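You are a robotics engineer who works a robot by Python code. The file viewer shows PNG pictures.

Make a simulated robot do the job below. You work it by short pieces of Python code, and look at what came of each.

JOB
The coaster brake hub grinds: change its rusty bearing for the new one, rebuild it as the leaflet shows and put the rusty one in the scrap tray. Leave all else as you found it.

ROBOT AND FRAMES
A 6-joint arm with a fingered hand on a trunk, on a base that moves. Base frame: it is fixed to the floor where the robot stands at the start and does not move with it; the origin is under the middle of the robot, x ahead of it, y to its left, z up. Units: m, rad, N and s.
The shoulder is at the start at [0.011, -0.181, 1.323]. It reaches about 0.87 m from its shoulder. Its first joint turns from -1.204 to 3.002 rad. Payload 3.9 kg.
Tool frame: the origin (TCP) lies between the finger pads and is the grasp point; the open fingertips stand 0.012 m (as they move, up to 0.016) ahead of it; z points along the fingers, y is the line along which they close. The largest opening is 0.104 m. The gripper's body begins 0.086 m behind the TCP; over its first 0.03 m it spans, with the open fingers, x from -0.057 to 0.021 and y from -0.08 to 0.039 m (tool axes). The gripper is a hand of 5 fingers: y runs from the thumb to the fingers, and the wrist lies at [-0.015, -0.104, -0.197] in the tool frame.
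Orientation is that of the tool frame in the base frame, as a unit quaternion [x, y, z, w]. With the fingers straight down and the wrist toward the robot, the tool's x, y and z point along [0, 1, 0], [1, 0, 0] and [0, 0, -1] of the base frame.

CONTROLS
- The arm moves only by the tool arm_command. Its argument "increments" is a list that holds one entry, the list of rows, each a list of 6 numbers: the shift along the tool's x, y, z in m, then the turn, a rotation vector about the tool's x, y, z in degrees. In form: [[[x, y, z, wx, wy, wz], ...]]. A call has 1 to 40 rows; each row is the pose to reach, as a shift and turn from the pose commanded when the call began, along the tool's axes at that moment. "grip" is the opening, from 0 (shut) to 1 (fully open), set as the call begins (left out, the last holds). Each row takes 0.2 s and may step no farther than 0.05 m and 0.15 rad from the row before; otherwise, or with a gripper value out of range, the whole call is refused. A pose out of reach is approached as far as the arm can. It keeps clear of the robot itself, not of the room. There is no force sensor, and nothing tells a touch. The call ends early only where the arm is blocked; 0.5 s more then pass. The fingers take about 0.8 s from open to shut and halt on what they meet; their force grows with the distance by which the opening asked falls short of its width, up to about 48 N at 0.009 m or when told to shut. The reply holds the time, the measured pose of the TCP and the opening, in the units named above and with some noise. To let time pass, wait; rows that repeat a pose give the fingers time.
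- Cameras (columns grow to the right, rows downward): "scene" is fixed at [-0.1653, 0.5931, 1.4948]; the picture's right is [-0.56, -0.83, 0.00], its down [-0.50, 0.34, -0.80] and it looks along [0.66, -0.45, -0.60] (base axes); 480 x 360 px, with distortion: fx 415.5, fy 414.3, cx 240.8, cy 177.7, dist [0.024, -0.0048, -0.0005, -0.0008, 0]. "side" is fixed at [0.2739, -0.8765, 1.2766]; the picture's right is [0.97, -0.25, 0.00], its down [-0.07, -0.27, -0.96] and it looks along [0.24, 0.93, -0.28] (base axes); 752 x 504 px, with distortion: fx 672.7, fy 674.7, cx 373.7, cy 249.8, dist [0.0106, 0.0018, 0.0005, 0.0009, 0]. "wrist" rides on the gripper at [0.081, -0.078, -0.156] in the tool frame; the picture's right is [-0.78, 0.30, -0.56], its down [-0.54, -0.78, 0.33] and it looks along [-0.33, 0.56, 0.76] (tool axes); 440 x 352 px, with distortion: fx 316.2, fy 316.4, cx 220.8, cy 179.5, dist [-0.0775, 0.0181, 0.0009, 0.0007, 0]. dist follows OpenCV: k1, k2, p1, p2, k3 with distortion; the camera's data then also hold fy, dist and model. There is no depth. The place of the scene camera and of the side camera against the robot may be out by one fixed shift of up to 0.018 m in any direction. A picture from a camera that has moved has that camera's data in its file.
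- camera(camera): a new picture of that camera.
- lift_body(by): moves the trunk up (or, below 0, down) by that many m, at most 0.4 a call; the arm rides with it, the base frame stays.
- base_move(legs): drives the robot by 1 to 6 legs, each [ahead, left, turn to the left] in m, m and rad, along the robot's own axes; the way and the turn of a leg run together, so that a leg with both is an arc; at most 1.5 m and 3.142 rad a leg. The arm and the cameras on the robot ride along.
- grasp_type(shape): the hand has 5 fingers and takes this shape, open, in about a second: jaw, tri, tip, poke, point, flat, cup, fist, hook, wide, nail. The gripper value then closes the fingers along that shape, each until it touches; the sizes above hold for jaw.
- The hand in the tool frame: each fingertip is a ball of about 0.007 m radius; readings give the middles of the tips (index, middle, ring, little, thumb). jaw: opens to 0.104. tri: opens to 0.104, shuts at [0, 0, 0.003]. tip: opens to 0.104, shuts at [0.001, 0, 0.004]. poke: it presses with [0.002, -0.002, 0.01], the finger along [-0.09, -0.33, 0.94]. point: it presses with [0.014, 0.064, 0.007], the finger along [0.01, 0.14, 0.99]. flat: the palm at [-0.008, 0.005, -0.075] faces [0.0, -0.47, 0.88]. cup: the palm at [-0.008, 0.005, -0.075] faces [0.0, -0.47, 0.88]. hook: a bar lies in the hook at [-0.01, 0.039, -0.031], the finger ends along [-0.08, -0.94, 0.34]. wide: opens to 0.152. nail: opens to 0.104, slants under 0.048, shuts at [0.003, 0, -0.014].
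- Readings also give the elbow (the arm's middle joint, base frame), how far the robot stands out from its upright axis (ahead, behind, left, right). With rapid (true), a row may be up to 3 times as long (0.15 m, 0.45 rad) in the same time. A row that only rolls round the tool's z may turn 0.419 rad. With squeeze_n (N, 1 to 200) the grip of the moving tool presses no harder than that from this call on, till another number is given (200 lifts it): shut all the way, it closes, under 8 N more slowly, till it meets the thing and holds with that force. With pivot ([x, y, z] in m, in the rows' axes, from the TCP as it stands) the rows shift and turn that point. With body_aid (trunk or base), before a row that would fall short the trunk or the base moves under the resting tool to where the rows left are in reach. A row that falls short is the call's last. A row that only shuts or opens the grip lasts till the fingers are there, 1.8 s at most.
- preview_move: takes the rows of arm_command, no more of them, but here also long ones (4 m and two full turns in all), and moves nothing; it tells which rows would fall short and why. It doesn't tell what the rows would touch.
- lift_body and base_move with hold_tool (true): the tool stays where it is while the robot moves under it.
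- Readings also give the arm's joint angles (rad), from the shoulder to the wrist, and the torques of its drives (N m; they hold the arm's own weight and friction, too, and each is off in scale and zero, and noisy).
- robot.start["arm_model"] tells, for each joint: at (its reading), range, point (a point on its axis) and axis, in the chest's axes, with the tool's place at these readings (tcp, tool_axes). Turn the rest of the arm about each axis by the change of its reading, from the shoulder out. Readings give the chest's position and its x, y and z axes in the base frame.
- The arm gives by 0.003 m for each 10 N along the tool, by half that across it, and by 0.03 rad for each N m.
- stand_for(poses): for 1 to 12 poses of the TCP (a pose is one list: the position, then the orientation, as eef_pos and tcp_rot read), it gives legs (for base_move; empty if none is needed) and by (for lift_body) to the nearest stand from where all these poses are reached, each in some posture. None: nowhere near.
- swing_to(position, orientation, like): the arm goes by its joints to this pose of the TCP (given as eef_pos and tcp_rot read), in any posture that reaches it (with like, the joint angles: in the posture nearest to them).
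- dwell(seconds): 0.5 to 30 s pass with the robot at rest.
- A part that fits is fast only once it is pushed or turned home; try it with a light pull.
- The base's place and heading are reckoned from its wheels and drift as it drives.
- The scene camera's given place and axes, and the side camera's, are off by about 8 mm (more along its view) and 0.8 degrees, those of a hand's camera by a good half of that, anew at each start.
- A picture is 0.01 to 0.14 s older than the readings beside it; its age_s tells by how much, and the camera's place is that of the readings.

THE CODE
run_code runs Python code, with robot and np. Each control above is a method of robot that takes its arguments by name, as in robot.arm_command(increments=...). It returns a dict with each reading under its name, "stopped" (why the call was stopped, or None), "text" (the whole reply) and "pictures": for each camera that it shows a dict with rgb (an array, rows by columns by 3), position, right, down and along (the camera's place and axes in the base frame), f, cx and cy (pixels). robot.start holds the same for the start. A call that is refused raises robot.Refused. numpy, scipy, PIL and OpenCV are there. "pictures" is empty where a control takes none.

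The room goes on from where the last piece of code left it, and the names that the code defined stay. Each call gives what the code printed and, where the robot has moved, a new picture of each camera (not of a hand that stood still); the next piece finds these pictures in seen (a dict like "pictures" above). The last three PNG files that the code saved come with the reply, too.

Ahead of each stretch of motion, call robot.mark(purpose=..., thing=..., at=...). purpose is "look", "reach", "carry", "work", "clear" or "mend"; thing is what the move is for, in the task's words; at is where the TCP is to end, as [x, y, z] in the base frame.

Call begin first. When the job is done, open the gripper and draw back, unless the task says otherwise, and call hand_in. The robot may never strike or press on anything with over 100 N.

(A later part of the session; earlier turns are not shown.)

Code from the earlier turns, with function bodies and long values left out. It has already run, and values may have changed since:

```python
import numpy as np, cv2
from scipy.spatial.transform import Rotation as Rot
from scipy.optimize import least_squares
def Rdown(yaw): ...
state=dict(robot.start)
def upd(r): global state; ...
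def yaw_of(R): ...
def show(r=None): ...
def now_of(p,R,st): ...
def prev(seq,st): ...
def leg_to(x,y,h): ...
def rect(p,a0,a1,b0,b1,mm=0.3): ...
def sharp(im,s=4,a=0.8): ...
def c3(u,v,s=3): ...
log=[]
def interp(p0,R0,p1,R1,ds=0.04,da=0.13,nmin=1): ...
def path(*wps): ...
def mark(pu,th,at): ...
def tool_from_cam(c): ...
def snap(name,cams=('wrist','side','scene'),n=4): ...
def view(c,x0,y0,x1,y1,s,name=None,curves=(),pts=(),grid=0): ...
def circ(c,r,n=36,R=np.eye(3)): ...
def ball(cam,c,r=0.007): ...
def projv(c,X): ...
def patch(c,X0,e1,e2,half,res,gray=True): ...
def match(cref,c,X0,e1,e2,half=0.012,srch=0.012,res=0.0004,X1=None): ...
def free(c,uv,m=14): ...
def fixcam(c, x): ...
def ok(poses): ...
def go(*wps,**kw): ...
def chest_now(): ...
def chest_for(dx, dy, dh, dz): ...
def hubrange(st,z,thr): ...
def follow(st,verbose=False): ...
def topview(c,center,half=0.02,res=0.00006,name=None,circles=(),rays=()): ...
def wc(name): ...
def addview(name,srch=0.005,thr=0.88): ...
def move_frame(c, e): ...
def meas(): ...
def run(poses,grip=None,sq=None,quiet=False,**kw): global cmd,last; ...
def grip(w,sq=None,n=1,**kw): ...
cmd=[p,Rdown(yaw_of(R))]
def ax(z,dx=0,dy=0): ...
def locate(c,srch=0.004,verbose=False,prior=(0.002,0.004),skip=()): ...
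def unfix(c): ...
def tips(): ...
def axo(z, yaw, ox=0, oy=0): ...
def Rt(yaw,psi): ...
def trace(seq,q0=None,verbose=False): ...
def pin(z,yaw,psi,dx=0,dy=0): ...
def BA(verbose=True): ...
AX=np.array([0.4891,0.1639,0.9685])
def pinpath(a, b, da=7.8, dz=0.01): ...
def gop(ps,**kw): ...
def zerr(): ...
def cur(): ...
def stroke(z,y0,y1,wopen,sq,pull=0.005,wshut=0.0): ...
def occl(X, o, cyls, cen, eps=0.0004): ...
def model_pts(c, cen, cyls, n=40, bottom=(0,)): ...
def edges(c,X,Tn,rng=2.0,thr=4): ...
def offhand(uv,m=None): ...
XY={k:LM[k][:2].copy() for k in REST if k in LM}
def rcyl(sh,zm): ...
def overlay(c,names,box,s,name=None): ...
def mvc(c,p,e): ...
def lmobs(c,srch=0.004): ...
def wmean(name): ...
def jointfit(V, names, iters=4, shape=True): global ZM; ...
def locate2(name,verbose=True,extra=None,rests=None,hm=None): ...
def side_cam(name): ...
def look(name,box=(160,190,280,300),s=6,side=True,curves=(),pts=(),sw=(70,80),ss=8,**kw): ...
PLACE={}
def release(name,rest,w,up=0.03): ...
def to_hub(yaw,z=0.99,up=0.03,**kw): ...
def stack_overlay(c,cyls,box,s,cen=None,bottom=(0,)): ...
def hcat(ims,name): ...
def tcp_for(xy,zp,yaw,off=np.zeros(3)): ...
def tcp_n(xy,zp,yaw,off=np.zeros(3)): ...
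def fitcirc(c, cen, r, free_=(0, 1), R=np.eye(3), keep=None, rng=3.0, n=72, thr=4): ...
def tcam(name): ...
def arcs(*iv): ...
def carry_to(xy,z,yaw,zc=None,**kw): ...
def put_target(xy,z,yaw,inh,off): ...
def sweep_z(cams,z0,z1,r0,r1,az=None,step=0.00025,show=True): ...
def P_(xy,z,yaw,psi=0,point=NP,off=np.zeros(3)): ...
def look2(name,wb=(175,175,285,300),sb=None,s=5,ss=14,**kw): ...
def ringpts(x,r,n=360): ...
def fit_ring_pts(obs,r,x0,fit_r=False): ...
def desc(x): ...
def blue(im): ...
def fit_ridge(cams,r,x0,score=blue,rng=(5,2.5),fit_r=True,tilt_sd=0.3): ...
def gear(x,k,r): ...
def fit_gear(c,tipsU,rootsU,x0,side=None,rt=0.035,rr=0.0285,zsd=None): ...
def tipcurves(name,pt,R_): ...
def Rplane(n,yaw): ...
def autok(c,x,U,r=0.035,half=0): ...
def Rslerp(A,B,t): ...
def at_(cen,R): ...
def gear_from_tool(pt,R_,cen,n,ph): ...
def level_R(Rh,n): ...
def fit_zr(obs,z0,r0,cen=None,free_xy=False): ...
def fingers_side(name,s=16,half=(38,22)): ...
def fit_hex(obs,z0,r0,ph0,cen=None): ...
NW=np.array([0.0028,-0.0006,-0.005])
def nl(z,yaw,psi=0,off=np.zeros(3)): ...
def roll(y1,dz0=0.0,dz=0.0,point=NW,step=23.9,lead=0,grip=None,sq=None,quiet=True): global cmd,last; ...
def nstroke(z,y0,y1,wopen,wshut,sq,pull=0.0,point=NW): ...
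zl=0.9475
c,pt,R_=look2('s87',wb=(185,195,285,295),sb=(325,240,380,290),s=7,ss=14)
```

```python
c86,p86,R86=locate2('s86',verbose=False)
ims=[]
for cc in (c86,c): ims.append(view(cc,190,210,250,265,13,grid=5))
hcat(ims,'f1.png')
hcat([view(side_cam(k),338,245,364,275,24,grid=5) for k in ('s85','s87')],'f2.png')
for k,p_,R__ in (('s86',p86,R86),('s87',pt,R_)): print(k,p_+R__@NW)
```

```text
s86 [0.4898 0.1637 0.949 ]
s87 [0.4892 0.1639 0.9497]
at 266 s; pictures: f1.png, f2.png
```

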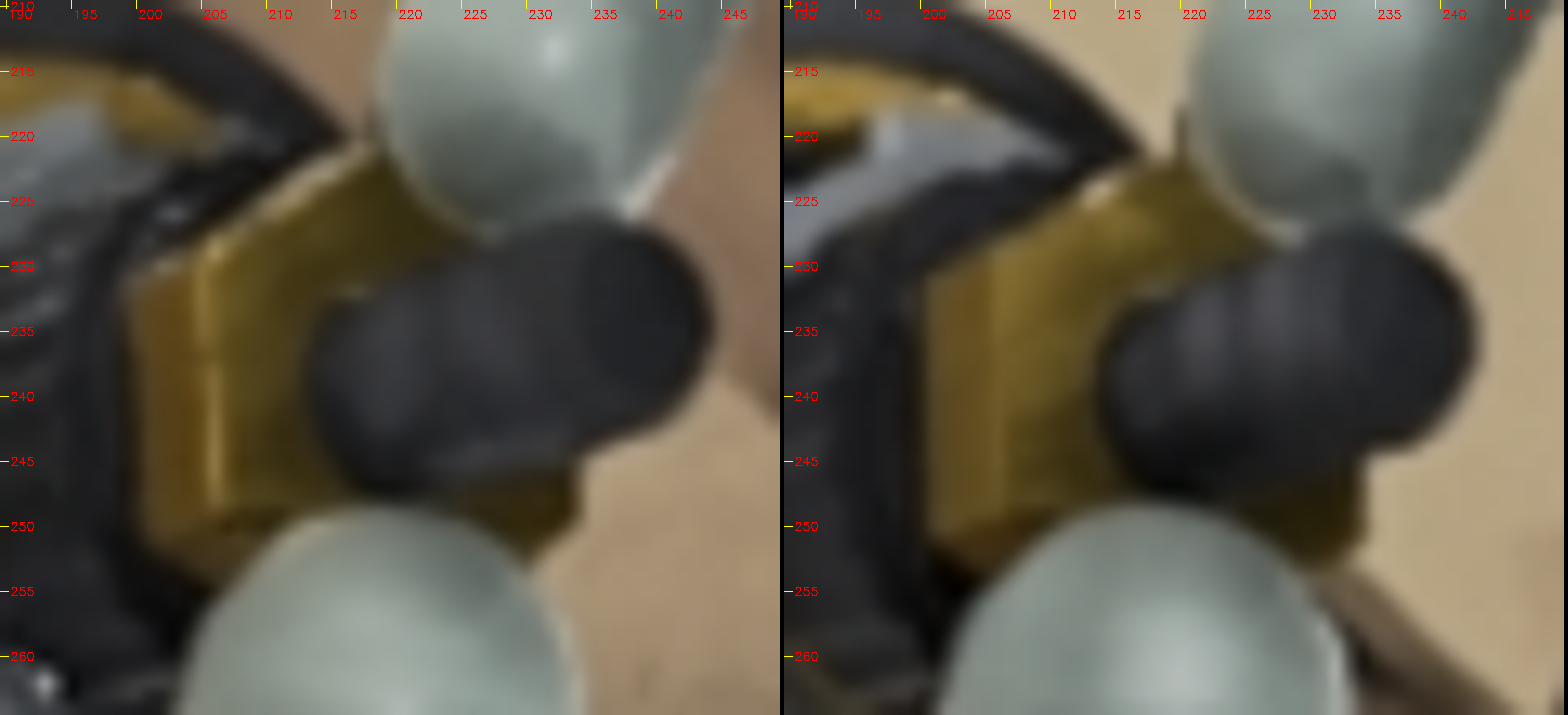

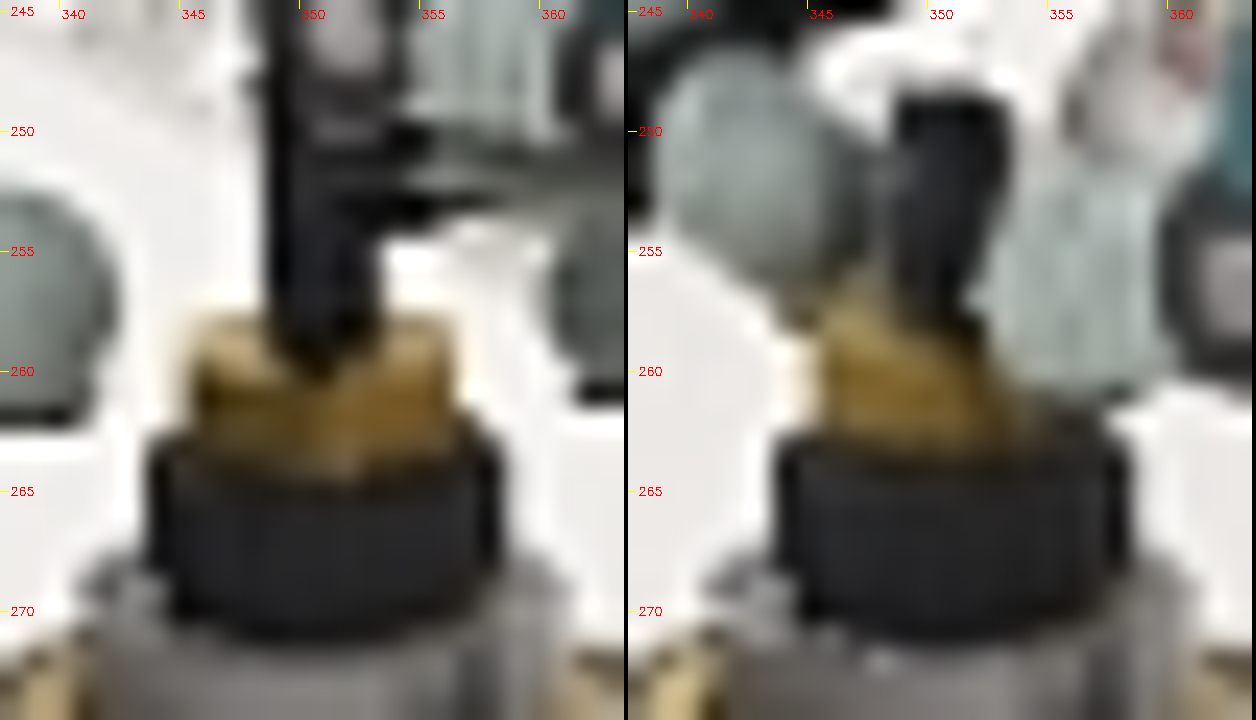

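```python
turned=605
for i in range(4,12):
    pull=0.004 if turned+119>=1070 else 0
    nstroke(zl+0.0003+i/3000,-2,117.4,0.025,0.008,12,pull); turned+=119.4
    print('   turned',turned)
    if pull: break
c,pt,R_=look2('s88',wb=(185,195,285,295),sb=(325,240,380,290),s=7,ss=14)
```

```text
t271.1 z 0.9491 yaw 117.5 err [-0.3 -1.5  0.9] zerr 1.3 w14.2 I [  2.9  14.7 -14.8] T [  3.9 -16.2 -15.4] tau1 19.1 
   turned 724.4
t276.5 z 0.9495 yaw 117.5 err [ 0.1 -0.3  2.1] zerr 1.3 w13.5 I [  4.1  14.2 -13.3] T [  2.7 -16.6 -15.1] tau1 19.23 
   turned 843.8
t281.6 z 0.9498 yaw 117.7 err [-0.2 -0.3  1.8] zerr 1.2 w13.1 I [  5.   13.  -13.9] T [  3.2 -16.3 -14.6] tau1 19.31 
   turned 963.1999999999999
t286.9 z 0.9541 yaw 117.6 err [-1.  -0.1 -3.5] zerr -2.7 w11.8 I [  3.2  13.1 -13.3] T [  4.6 -15.6 -13.4] tau1 23.2 
   turned 1082.6
s88 true [0.4913 0.1661 0.9464] yaw 117.63 -cmd [-0.   0.4 -2.7] sd [0.23 0.22 0.36] 2 3
at 287 s; pictures: scene, wrist, side, s88.png
```

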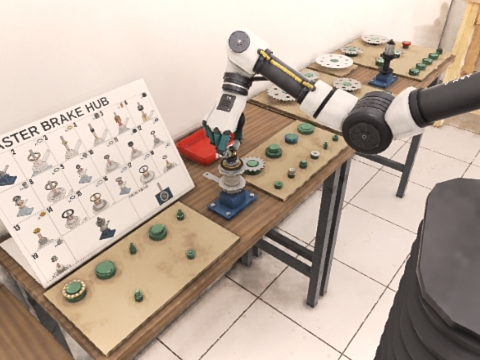

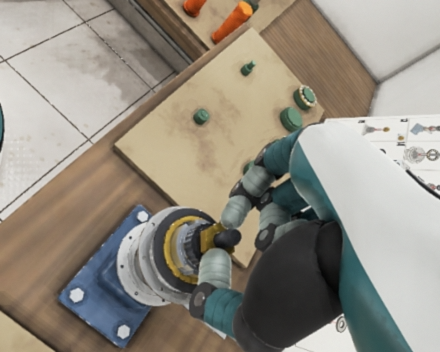

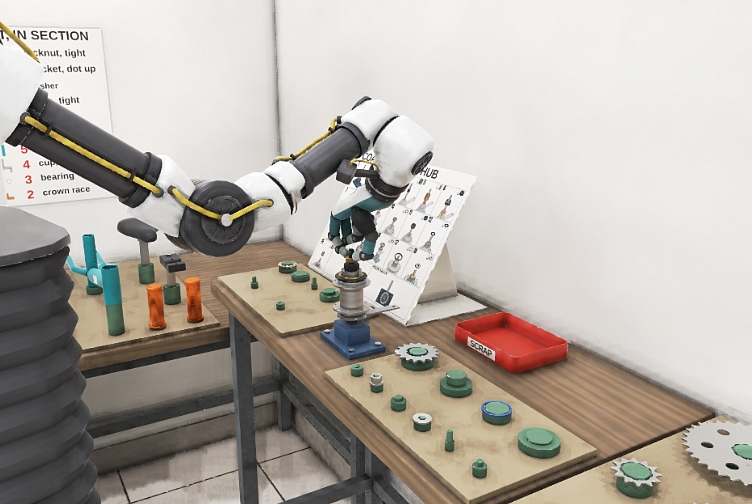

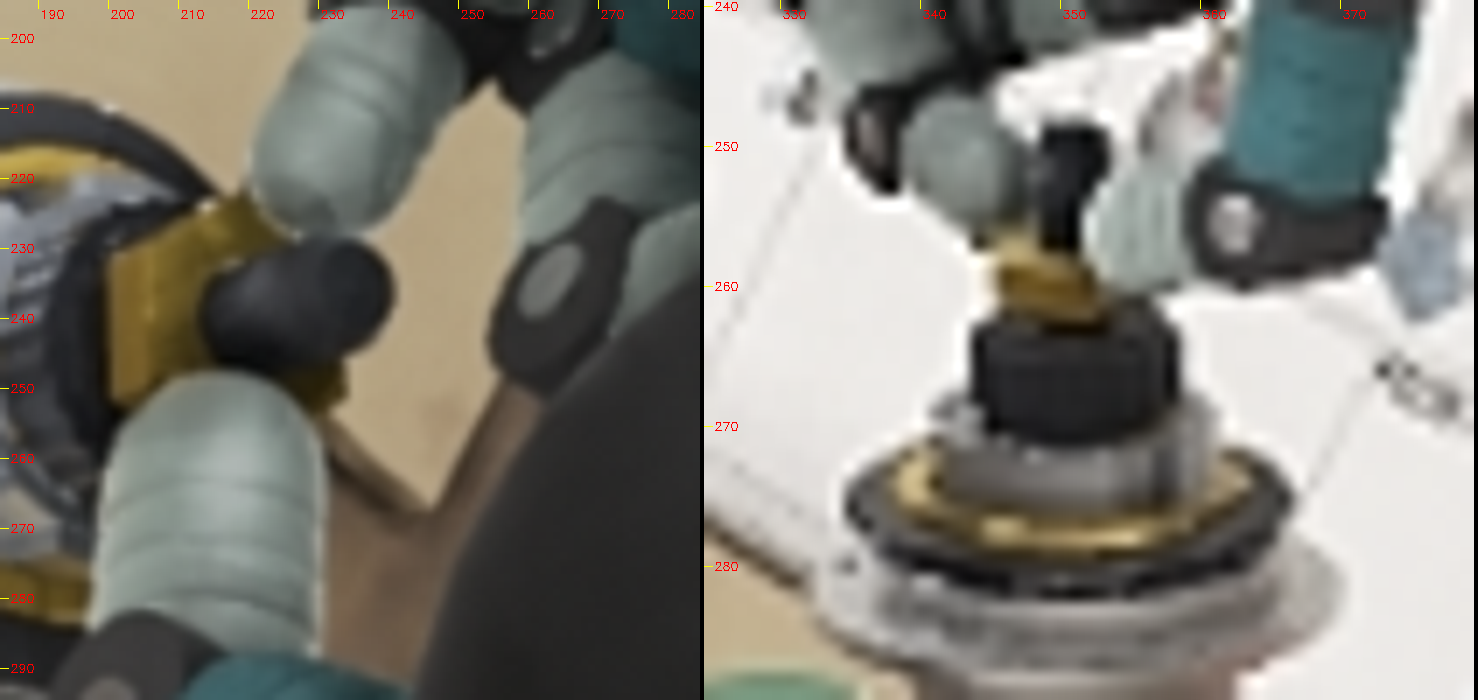

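```python
for i in range(8,14):
    nstroke(zl+0.0003+i/3000,-2,117.4,0.025,0.008,12,0.004); turned+=119.4
    print('   turned',turned)
    if zerr()>-1.1 and state['joint torques'][0]<22.3: break
c,pt,R_=look2('s89',wb=(185,195,285,295),sb=(325,240,380,290),s=7,ss=14)
```

```text
t291.8 z 0.9545 yaw 117.8 err [-1.6  0.1 -2.5] zerr -2.6 w13.1 I [  3.   13.9 -13. ] T [  3.1 -16.  -15.6] tau1 24.67 
   turned 1202.0
t297.2 z 0.9548 yaw 117.8 err [-1.1  0.2 -3.7] zerr -3.5 w13.1 I [  2.7  12.8 -12.8] T [  4.4 -15.7 -14.2] tau1 24.78 
   turned 1321.4
t302.8 z 0.9551 yaw 117.3 err [-0.8 -0.3 -0. ] zerr -0.5 w12.3 I [  4.1  12.6 -13. ] T [  4.  -15.5 -13.9] tau1 22.43 
   turned 1440.8000000000002
t308.4 z 0.9555 yaw 117.4 err [-2.4 -0.  -1.8] zerr -1.7 w13.4 I [  2.7  13.  -14.1] T [  3.1 -15.4 -13.7] tau1 21.74 
   turned 1560.2000000000003
t313.3 z 0.9558 yaw 117.6 err [-1.7  0.7 -1.7] zerr -1.1 w13.2 I [  2.8  12.6 -13.8] T [  3.2 -16.1 -13.5] tau1 23.63 
   turned 1679.6000000000004
t318.2 z 0.9561 yaw 117.7 err [-1.3  0.3 -2.1] zerr -2.3 w12.7 I [  2.6  12.8 -13. ] T [  3.6 -16.6 -15.1] tau1 23.21 
   turned 1799.0000000000005
s89 true [0.4907 0.1659 0.9489] yaw 117.74 -cmd [-0.6  0.1 -2.3] sd [0.23 0.23 0.36] 2 3
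at 318 s; pictures: scene, wrist, side, s89.png
```

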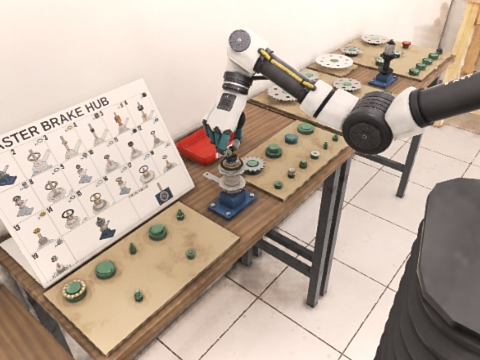

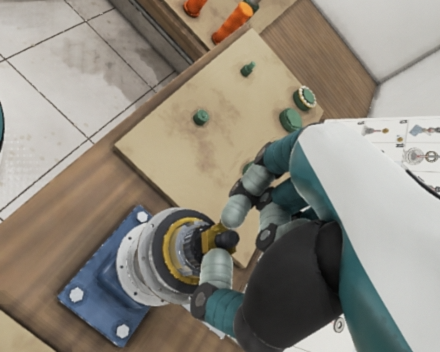

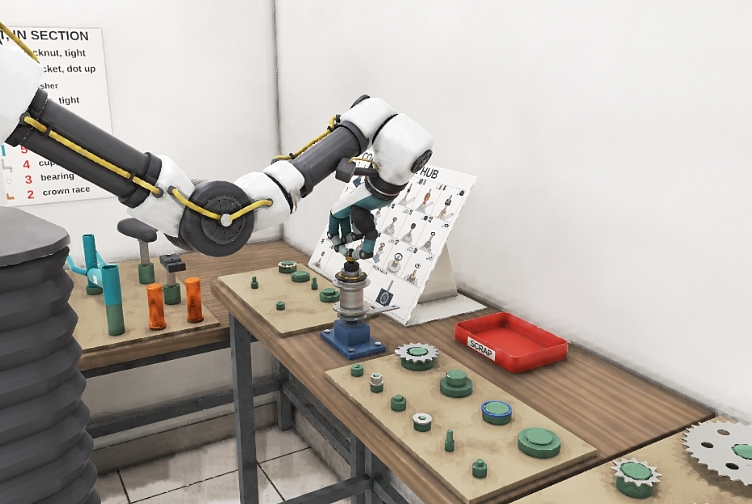

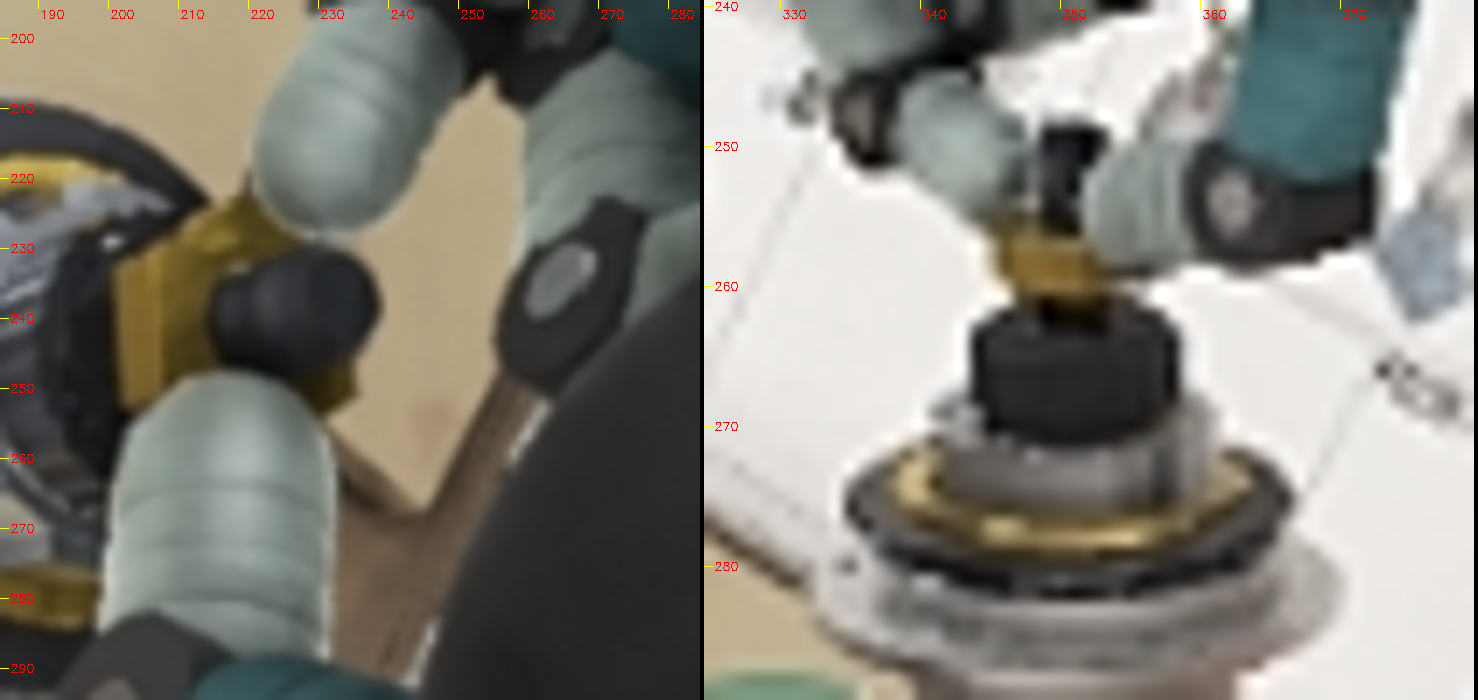

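```python
go((cmd[0]+[0,0,0.004],cmd[1],0.004))
c,pt,R_=look2('s90',wb=(185,195,285,295),sb=(325,240,380,290),s=7,ss=14); tips()
```

```text
t318.8 [0.4906 0.1671 0.9543] yaw 117.6 err [-0.8  1.3 -0.8] [0.07 0.17 0.22] w12.6 I [  2.6  12.8 -13. ] T [  4.4 -16.1 -13.6] 
s90 true [0.4909 0.1658 0.9538] yaw 117.68 -cmd [-0.4  0.1 -1.3] sd [0.23 0.23 0.45] 2 3
tips [[2.6, 12.8, -13.0], [-8.7, -2.1, -58.8], [4.4, -16.1, -13.6]] tau [24.36, 2.03, -0.11, 5.76, 0.14, 0.9, -0.02]
at 319 s; pictures: scene, wrist, side, s90.png
```

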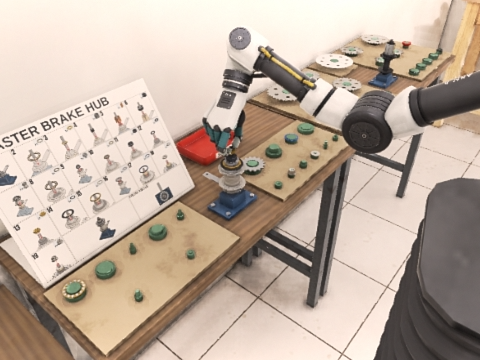

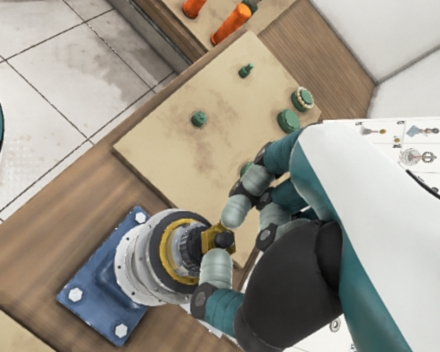

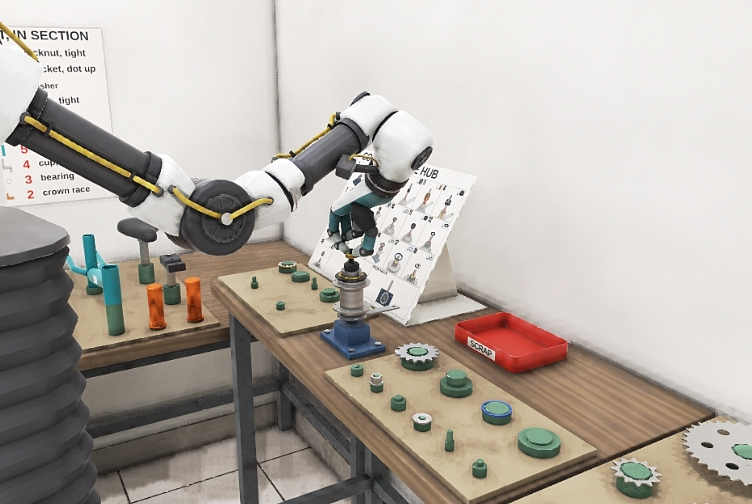

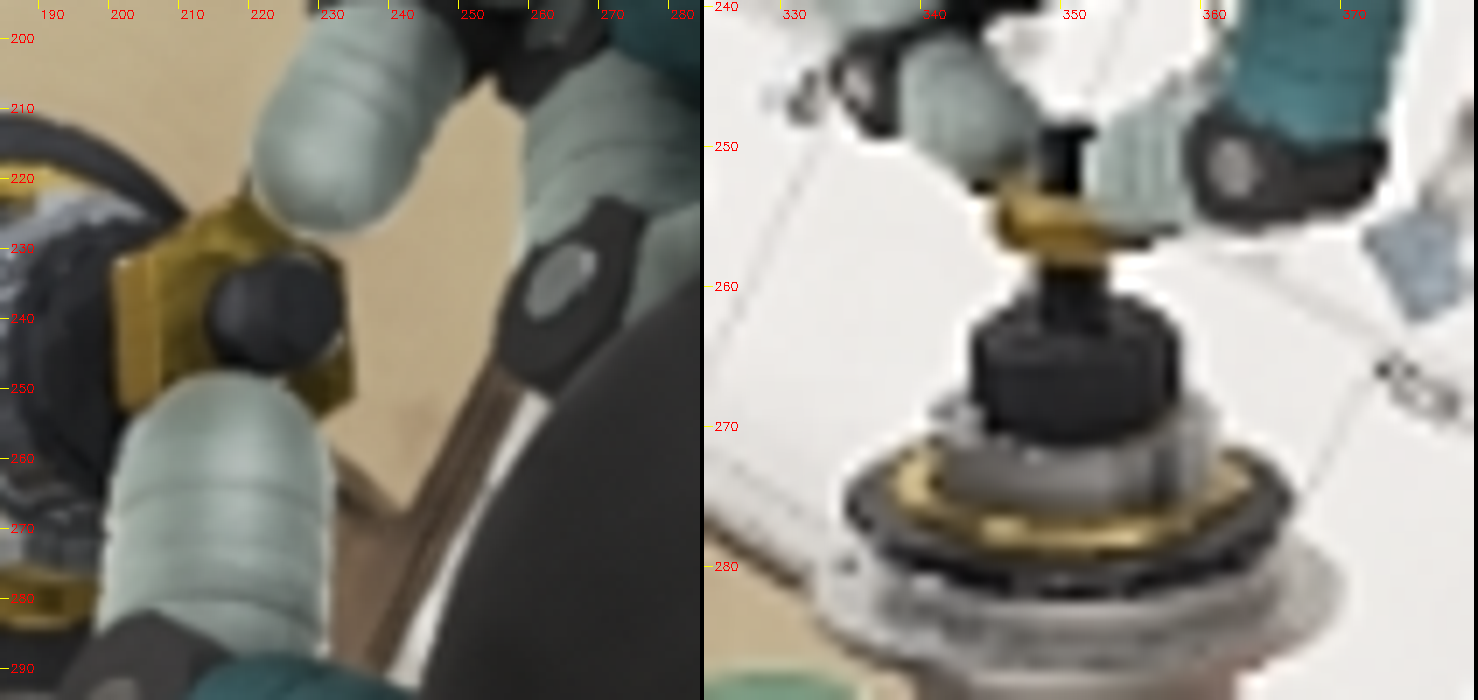

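```python
ct=tcam('s90')
def fit_hex_tool(ct,U,r0=0.0108,x0=(0.003,-0.0006,-0.009),rsd=0.0002):
    def P(x): a=np.radians(x[3]+60*np.arange(6)); M=Rot.from_rotvec([x[5],x[6],0]).as_matrix(); return x[:3]+np.c_[x[4]*np.cos(a),x[4]*np.sin(a),0*a]@M.T
    def f(x):
        uv=projv(ct,P(x)); o=[]
        for u in np.array(U,float): o+=list((uv[np.linalg.norm(uv-u,axis=1).argmin()]-u)/0.5)
        return np.r_[o,(x[4]-r0)/rsd,x[5:7]/0.05,(x[2]-x0[2])/0.001]
    s=least_squares(f,np.r_[x0,0,r0,0,0],x_scale=[1e-3]*3+[3,1e-3,.03,.03]); return s.x.round(4),np.abs(s.fun).max().round(1)
print(fit_hex_tool(ct,[(207,230),(207.5,250.5),(220,222),(233.7,231.5),(235.2,250.8)]))
print('axle in tool',(R_.T@(ax(0.9625)-pt)*1e3).round(1))
LNI=R_.T@(ax(0.9625)-pt)
mark('carry','locknut',np.r_[XY['r6'],0.817])
go((cmd[0]+[0,0,0.010],cmd[1],0.005),(cmd[0]+[0,0,0.022],110,0.012),quiet=True)
tgt=put_target(XY['r6'],0.835,20,LNI,np.array([0.001,0.001,0.0005]))
go((np.r_[0.497,0.085,0.975],75,0.035,0.145),(np.r_[0.535,-0.19,0.88],25,0.045,0.145),(tgt,20,0.03,0.145))
c,pt,R_=look2('s91',wb=(175,195,275,295),s=7,ss=14); tips()
```

```text
(array([ 0.0025, -0.0014, -0.0089,  3.3506,  0.0108, -0.0138,  0.0302]), np.float64(0.8))
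axle in tool [ 2.5 -0.8 -8.7]
t324.1 [ 0.5499 -0.2503  0.8336] yaw 20.2 err [ 4.   0.5 -0.9] [0.34 0.1  0.24] w12.1 I [  2.6  12.8 -13. ] T [  3.1 -15.6 -13.7] 
s91 true [ 0.5496 -0.2489  0.8338] yaw 20.32 -cmd [ 3.6  1.9 -0.7] sd [0.19 0.1  0.34] 0 4
tips [[2.6, 12.8, -13.0], [-8.7, -2.1, -58.8], [3.1, -15.6, -13.7]] tau [7.68, 13.53, -0.03, 2.59, -0.74, 0.84, 0.01]
at 324 s; pictures: scene, wrist, side, s91.png
```

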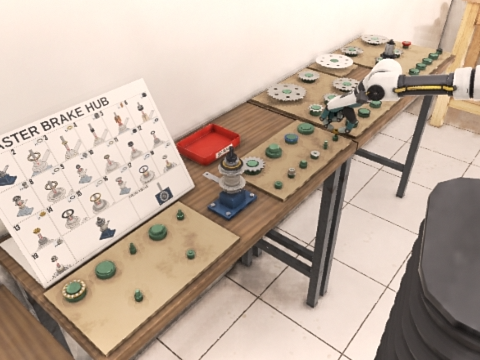

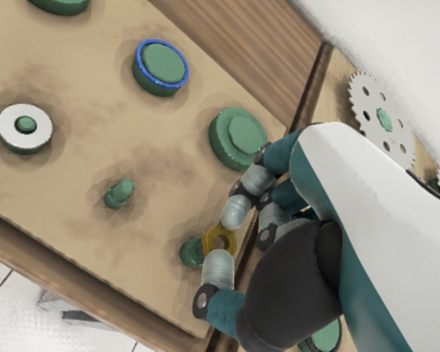

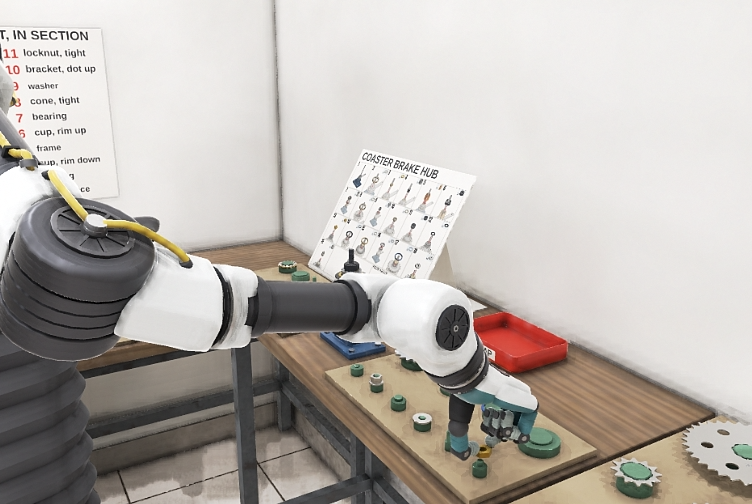

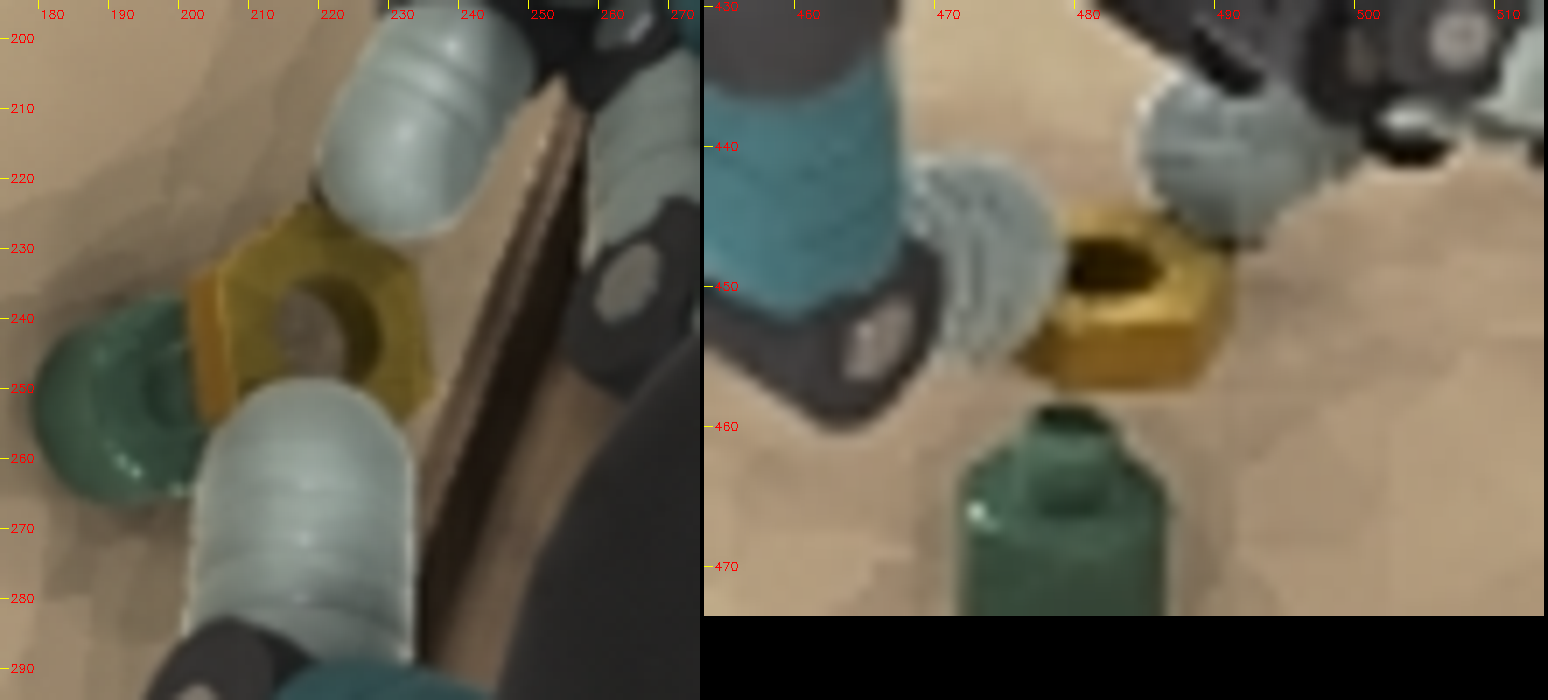

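```python
x,e=fit_hex_tool(tcam('s91'),[(206,231.5),(208,252),(219,223),(233.7,232),(236.7,251.5)]); print(x,e)
LNI=x[:3].copy(); off=pt-cmd[0]
p=put_target(XY['r6'],0.8172,20,LNI,off)
mark('carry','locknut',p)
go((p+[0,0,0.0085],20,0.005))
c,pt,R_=look2('s92',wb=(175,195,275,295),s=7,ss=14)
print('nut centre',pt+R_@LNI,XY['r6'])
```

```text
[ 0.0023 -0.002  -0.0091  1.8033  0.0109  0.0247 -0.0214] 0.8
t324.7 [ 0.5471 -0.2503  0.826 ] yaw 20.3 err [ 2.7  0.7 -0.3] [0.36 0.14 0.26] w12.1 I [  2.6  12.8 -13. ] T [  3.1 -15.6 -13.7] 
s92 true [ 0.5472 -0.2494  0.8257] yaw 20.29 -cmd [ 2.8  1.6 -0.7] sd [0.21 0.1  0.32] 0 4
nut centre [ 0.5446 -0.248   0.8348] [ 0.5453 -0.2477]
at 325 s; pictures: scene, wrist, side, s92.png
```

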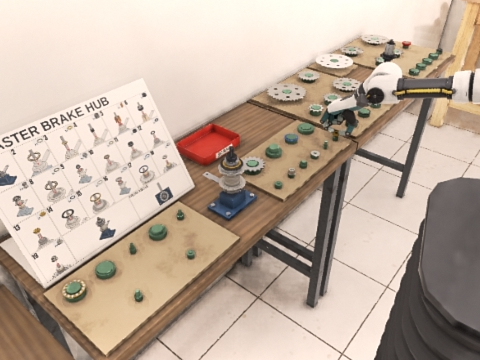

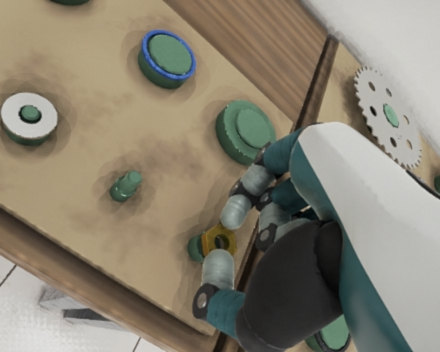

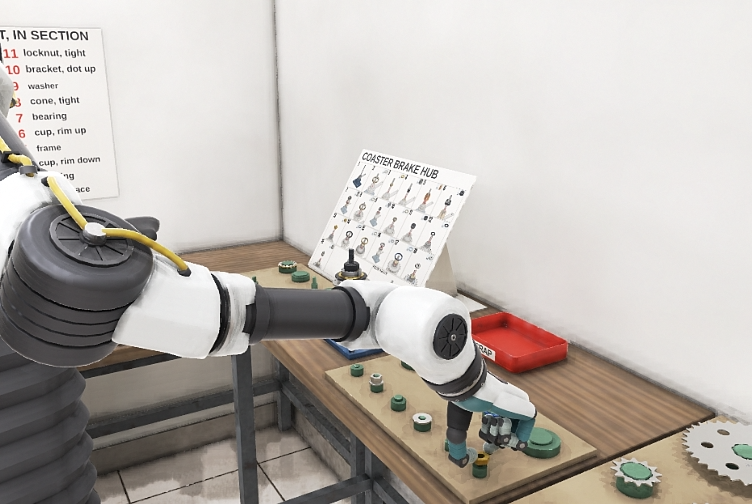

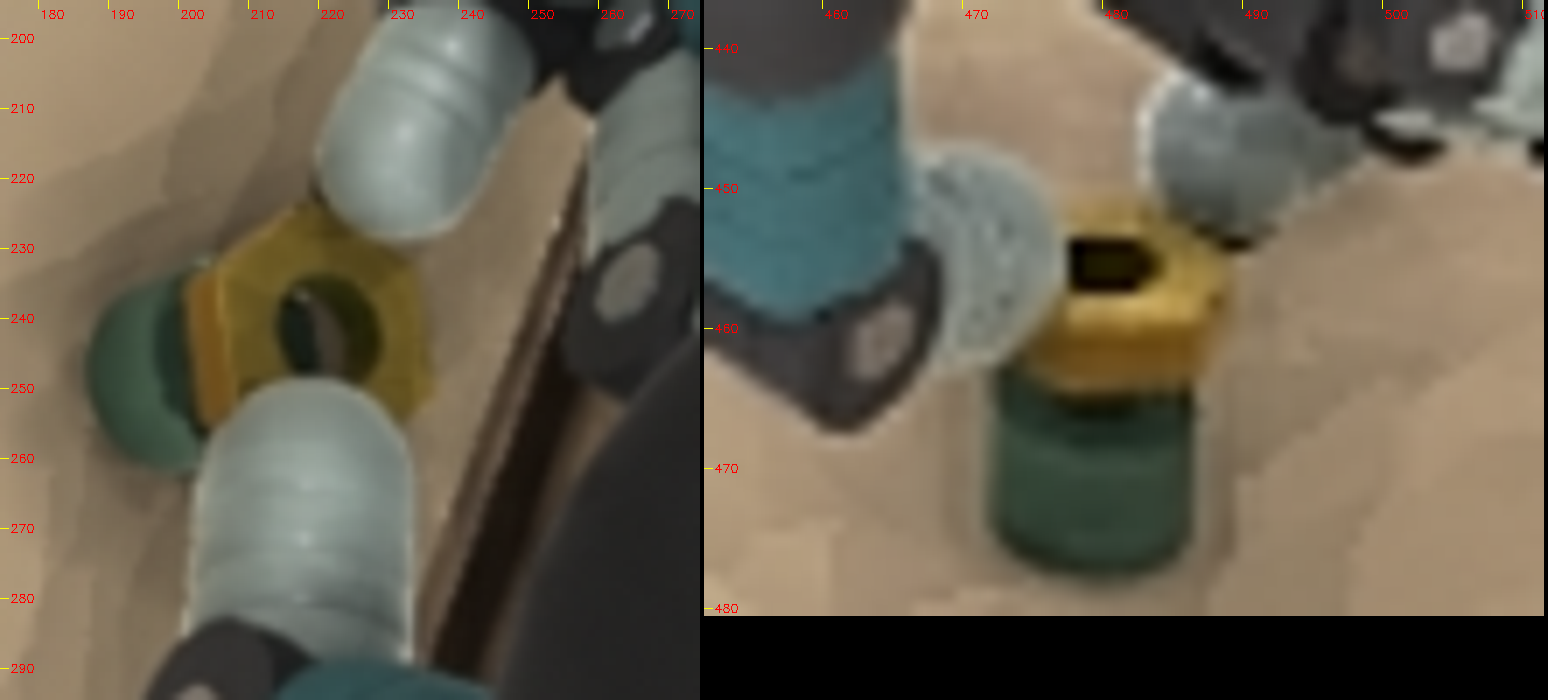

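```python
p=p+[0.0003,0.0003,0]
go((p,20,0.003))
c,pt,R_=look2('s93',wb=(175,195,275,295),s=7,ss=14)
print('nut top',pt+R_@LNI,XY['r6'])
```

```text
t325.6 [ 0.5466 -0.2497  0.819 ] yaw 20.3 err [1.9 1.  1.1] [0.27 0.09 0.29] w12.1 I [  2.6  12.8 -13. ] T [  2.2 -16.5 -13.8] 
s93 true [ 0.5482 -0.2487  0.8189] yaw 20.36 -cmd [3.4 2.  1. ] sd [0.23 0.09 0.31] 0 2
nut top [ 0.5455 -0.2473  0.828 ] [ 0.5453 -0.2477]
at 326 s; pictures: scene, wrist, side, s93.png
```

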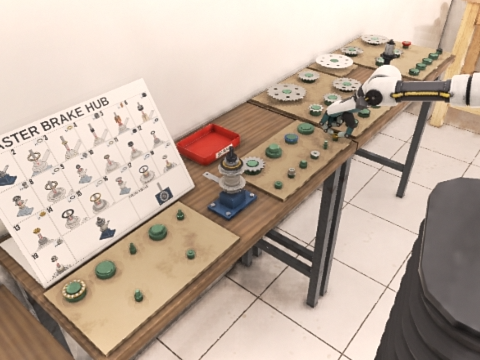

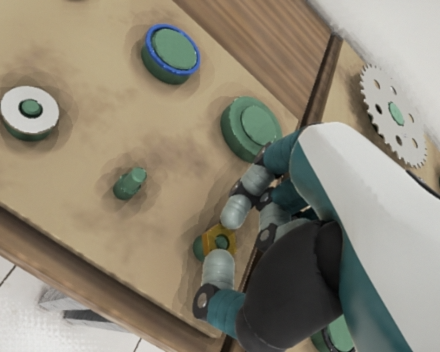

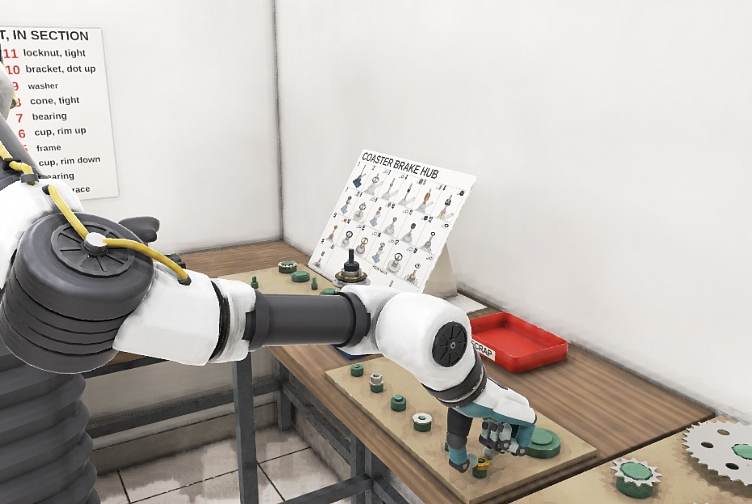

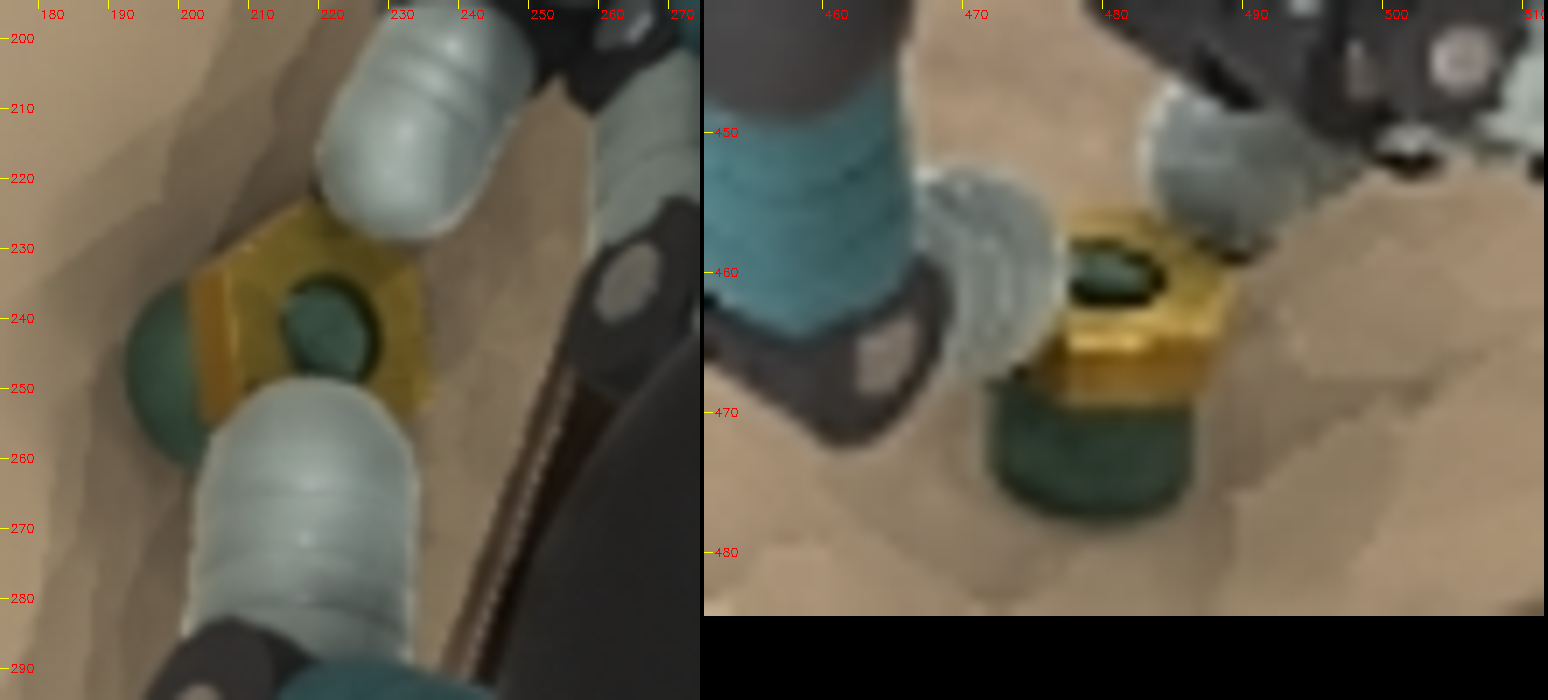

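```python
release('locknut','r6',0.026); PLACE['locknut']['true']=pt.copy()
WI=np.array([0.003,-0.0008,-0.005])
p,R=P_(AX,0.9442,20,3,WI)
go((cmd[0]+[0,0,0.03],20,0.015),quiet=True)
mark('reach','black washer',p)
go((np.r_[0.505,0.06,0.975],Rt(20,3),0.045,0.145),(np.r_[p[:2],0.978],R,0.04),(p+[0,0,0.014],R,0.012),grip=0.0195,sq=200)
c,pt,R_=look2('s94',wb=(175,195,275,295),sb=(325,240,380,290),s=7,ss=14); tips()
topview(c,ax(0.9460),0.018,0.00006,'f1.png',circles=(0.0105,0.0124));
```

```text
t326.9 [ 0.5479 -0.2504  0.8179] yaw 20.2 err [ 3.1  0.3 -0. ] [0.32 0.04 0.2 ] w26.2 I [  2.2  20.  -13.4] T [  1.5 -20.6 -15.1] 
t331.0 [0.4916 0.1635 0.9541] yaw 20.4 err [0.8 1.9 1.1] [-0.21  0.12  0.37] w19.4 I [  3.2  16.7 -14.6] T [  4.  -17.9 -15. ] 
s94 true [0.4918 0.1636 0.9536] yaw 20.44 -cmd [1.  2.  0.5] sd [0.22 0.17 0.24] 17 2
tips [[3.2, 16.7, -14.6], [-8.7, -4.2, -46.6], [4.0, -17.9, -15.0]] tau [17.17, -0.22, -0.1, 5.65, -0.64, 0.9, 0.03]
at 331 s; pictures: scene, wrist, side, s94.png, f1.png
```

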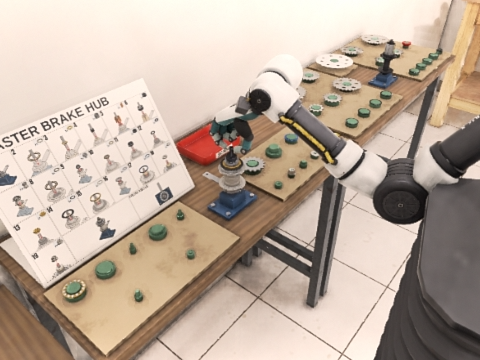

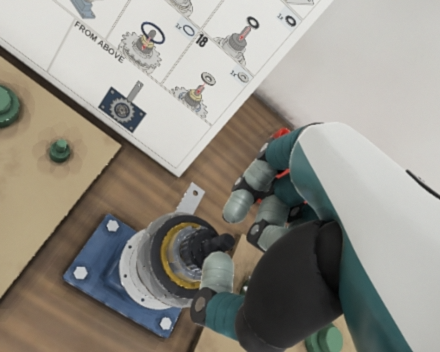

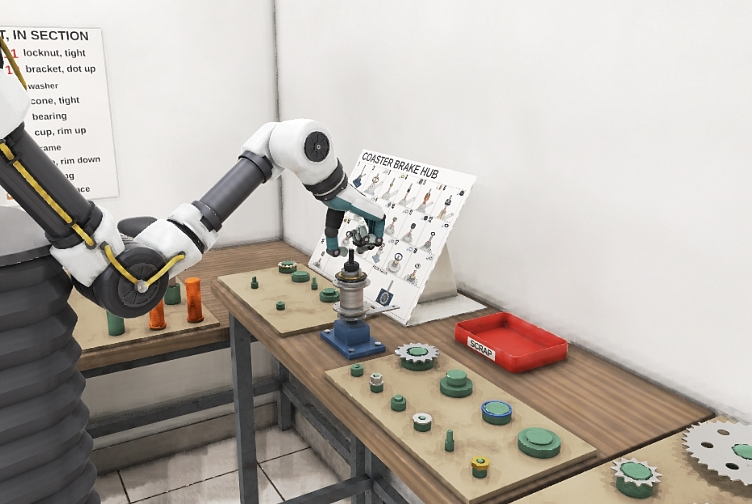

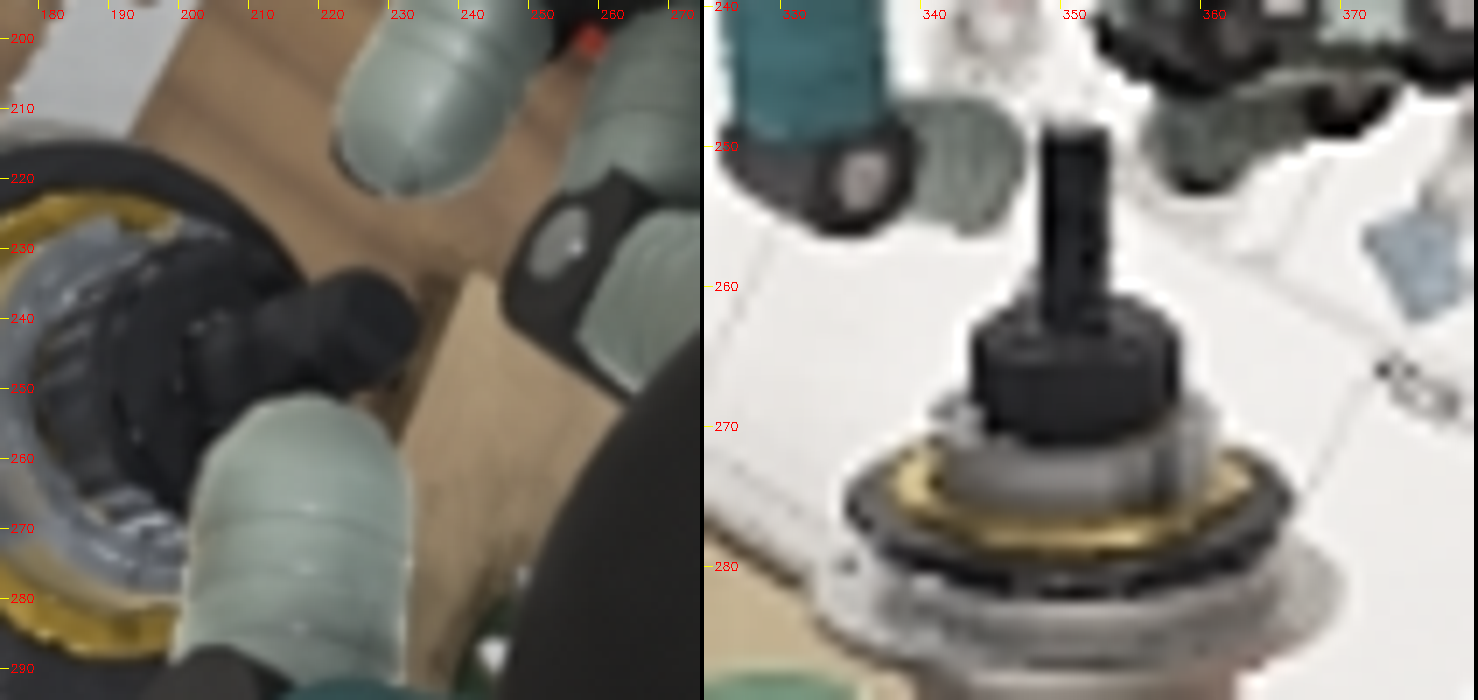

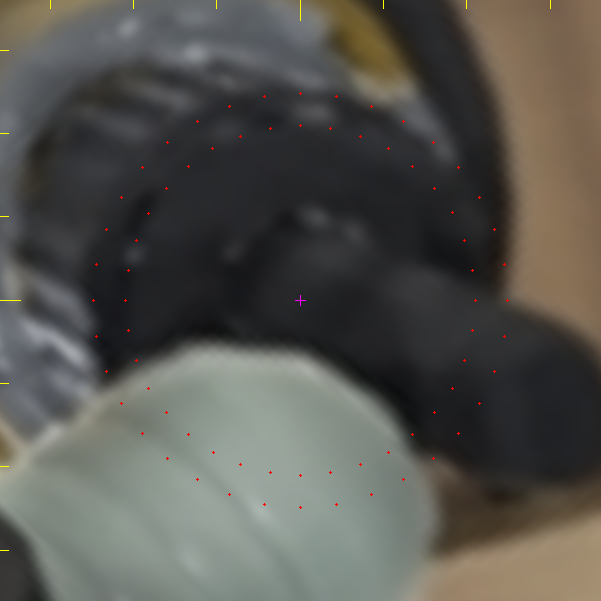

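```python
def bright(c,lo=15,hi=90):
    d=dict(c); d['rgb']=np.clip((c['rgb'].astype(float)-lo)*255/(hi-lo),0,255).astype(np.uint8); return d
d=snap('s94',('wrist','side'),n=16); c,pt,R_=locate2('s94'); cd=side_cam('s94')
G=[(circ(ax(0.9462),0.0105,24),(255,0,0)),(circ(ax(0.9442),0.0124,24),(0,255,0))]
hcat([view(bright(c,20,75),178,220,238,275,13,grid=5),view(bright(cd,15,85),339,252,363,275,30,grid=5)],'f1.png')
hcat([view(bright(c,20,75),178,220,238,275,13,grid=5,curves=G),view(bright(cd,15,85),339,252,363,275,30,grid=5,curves=G)],'f2.png')
```

```text
s94 true [0.4918 0.1636 0.9536] yaw 20.44 -cmd [1.  2.  0.5] sd [0.22 0.17 0.24] 17 2
at 331 s; pictures: f1.png, f2.png
```

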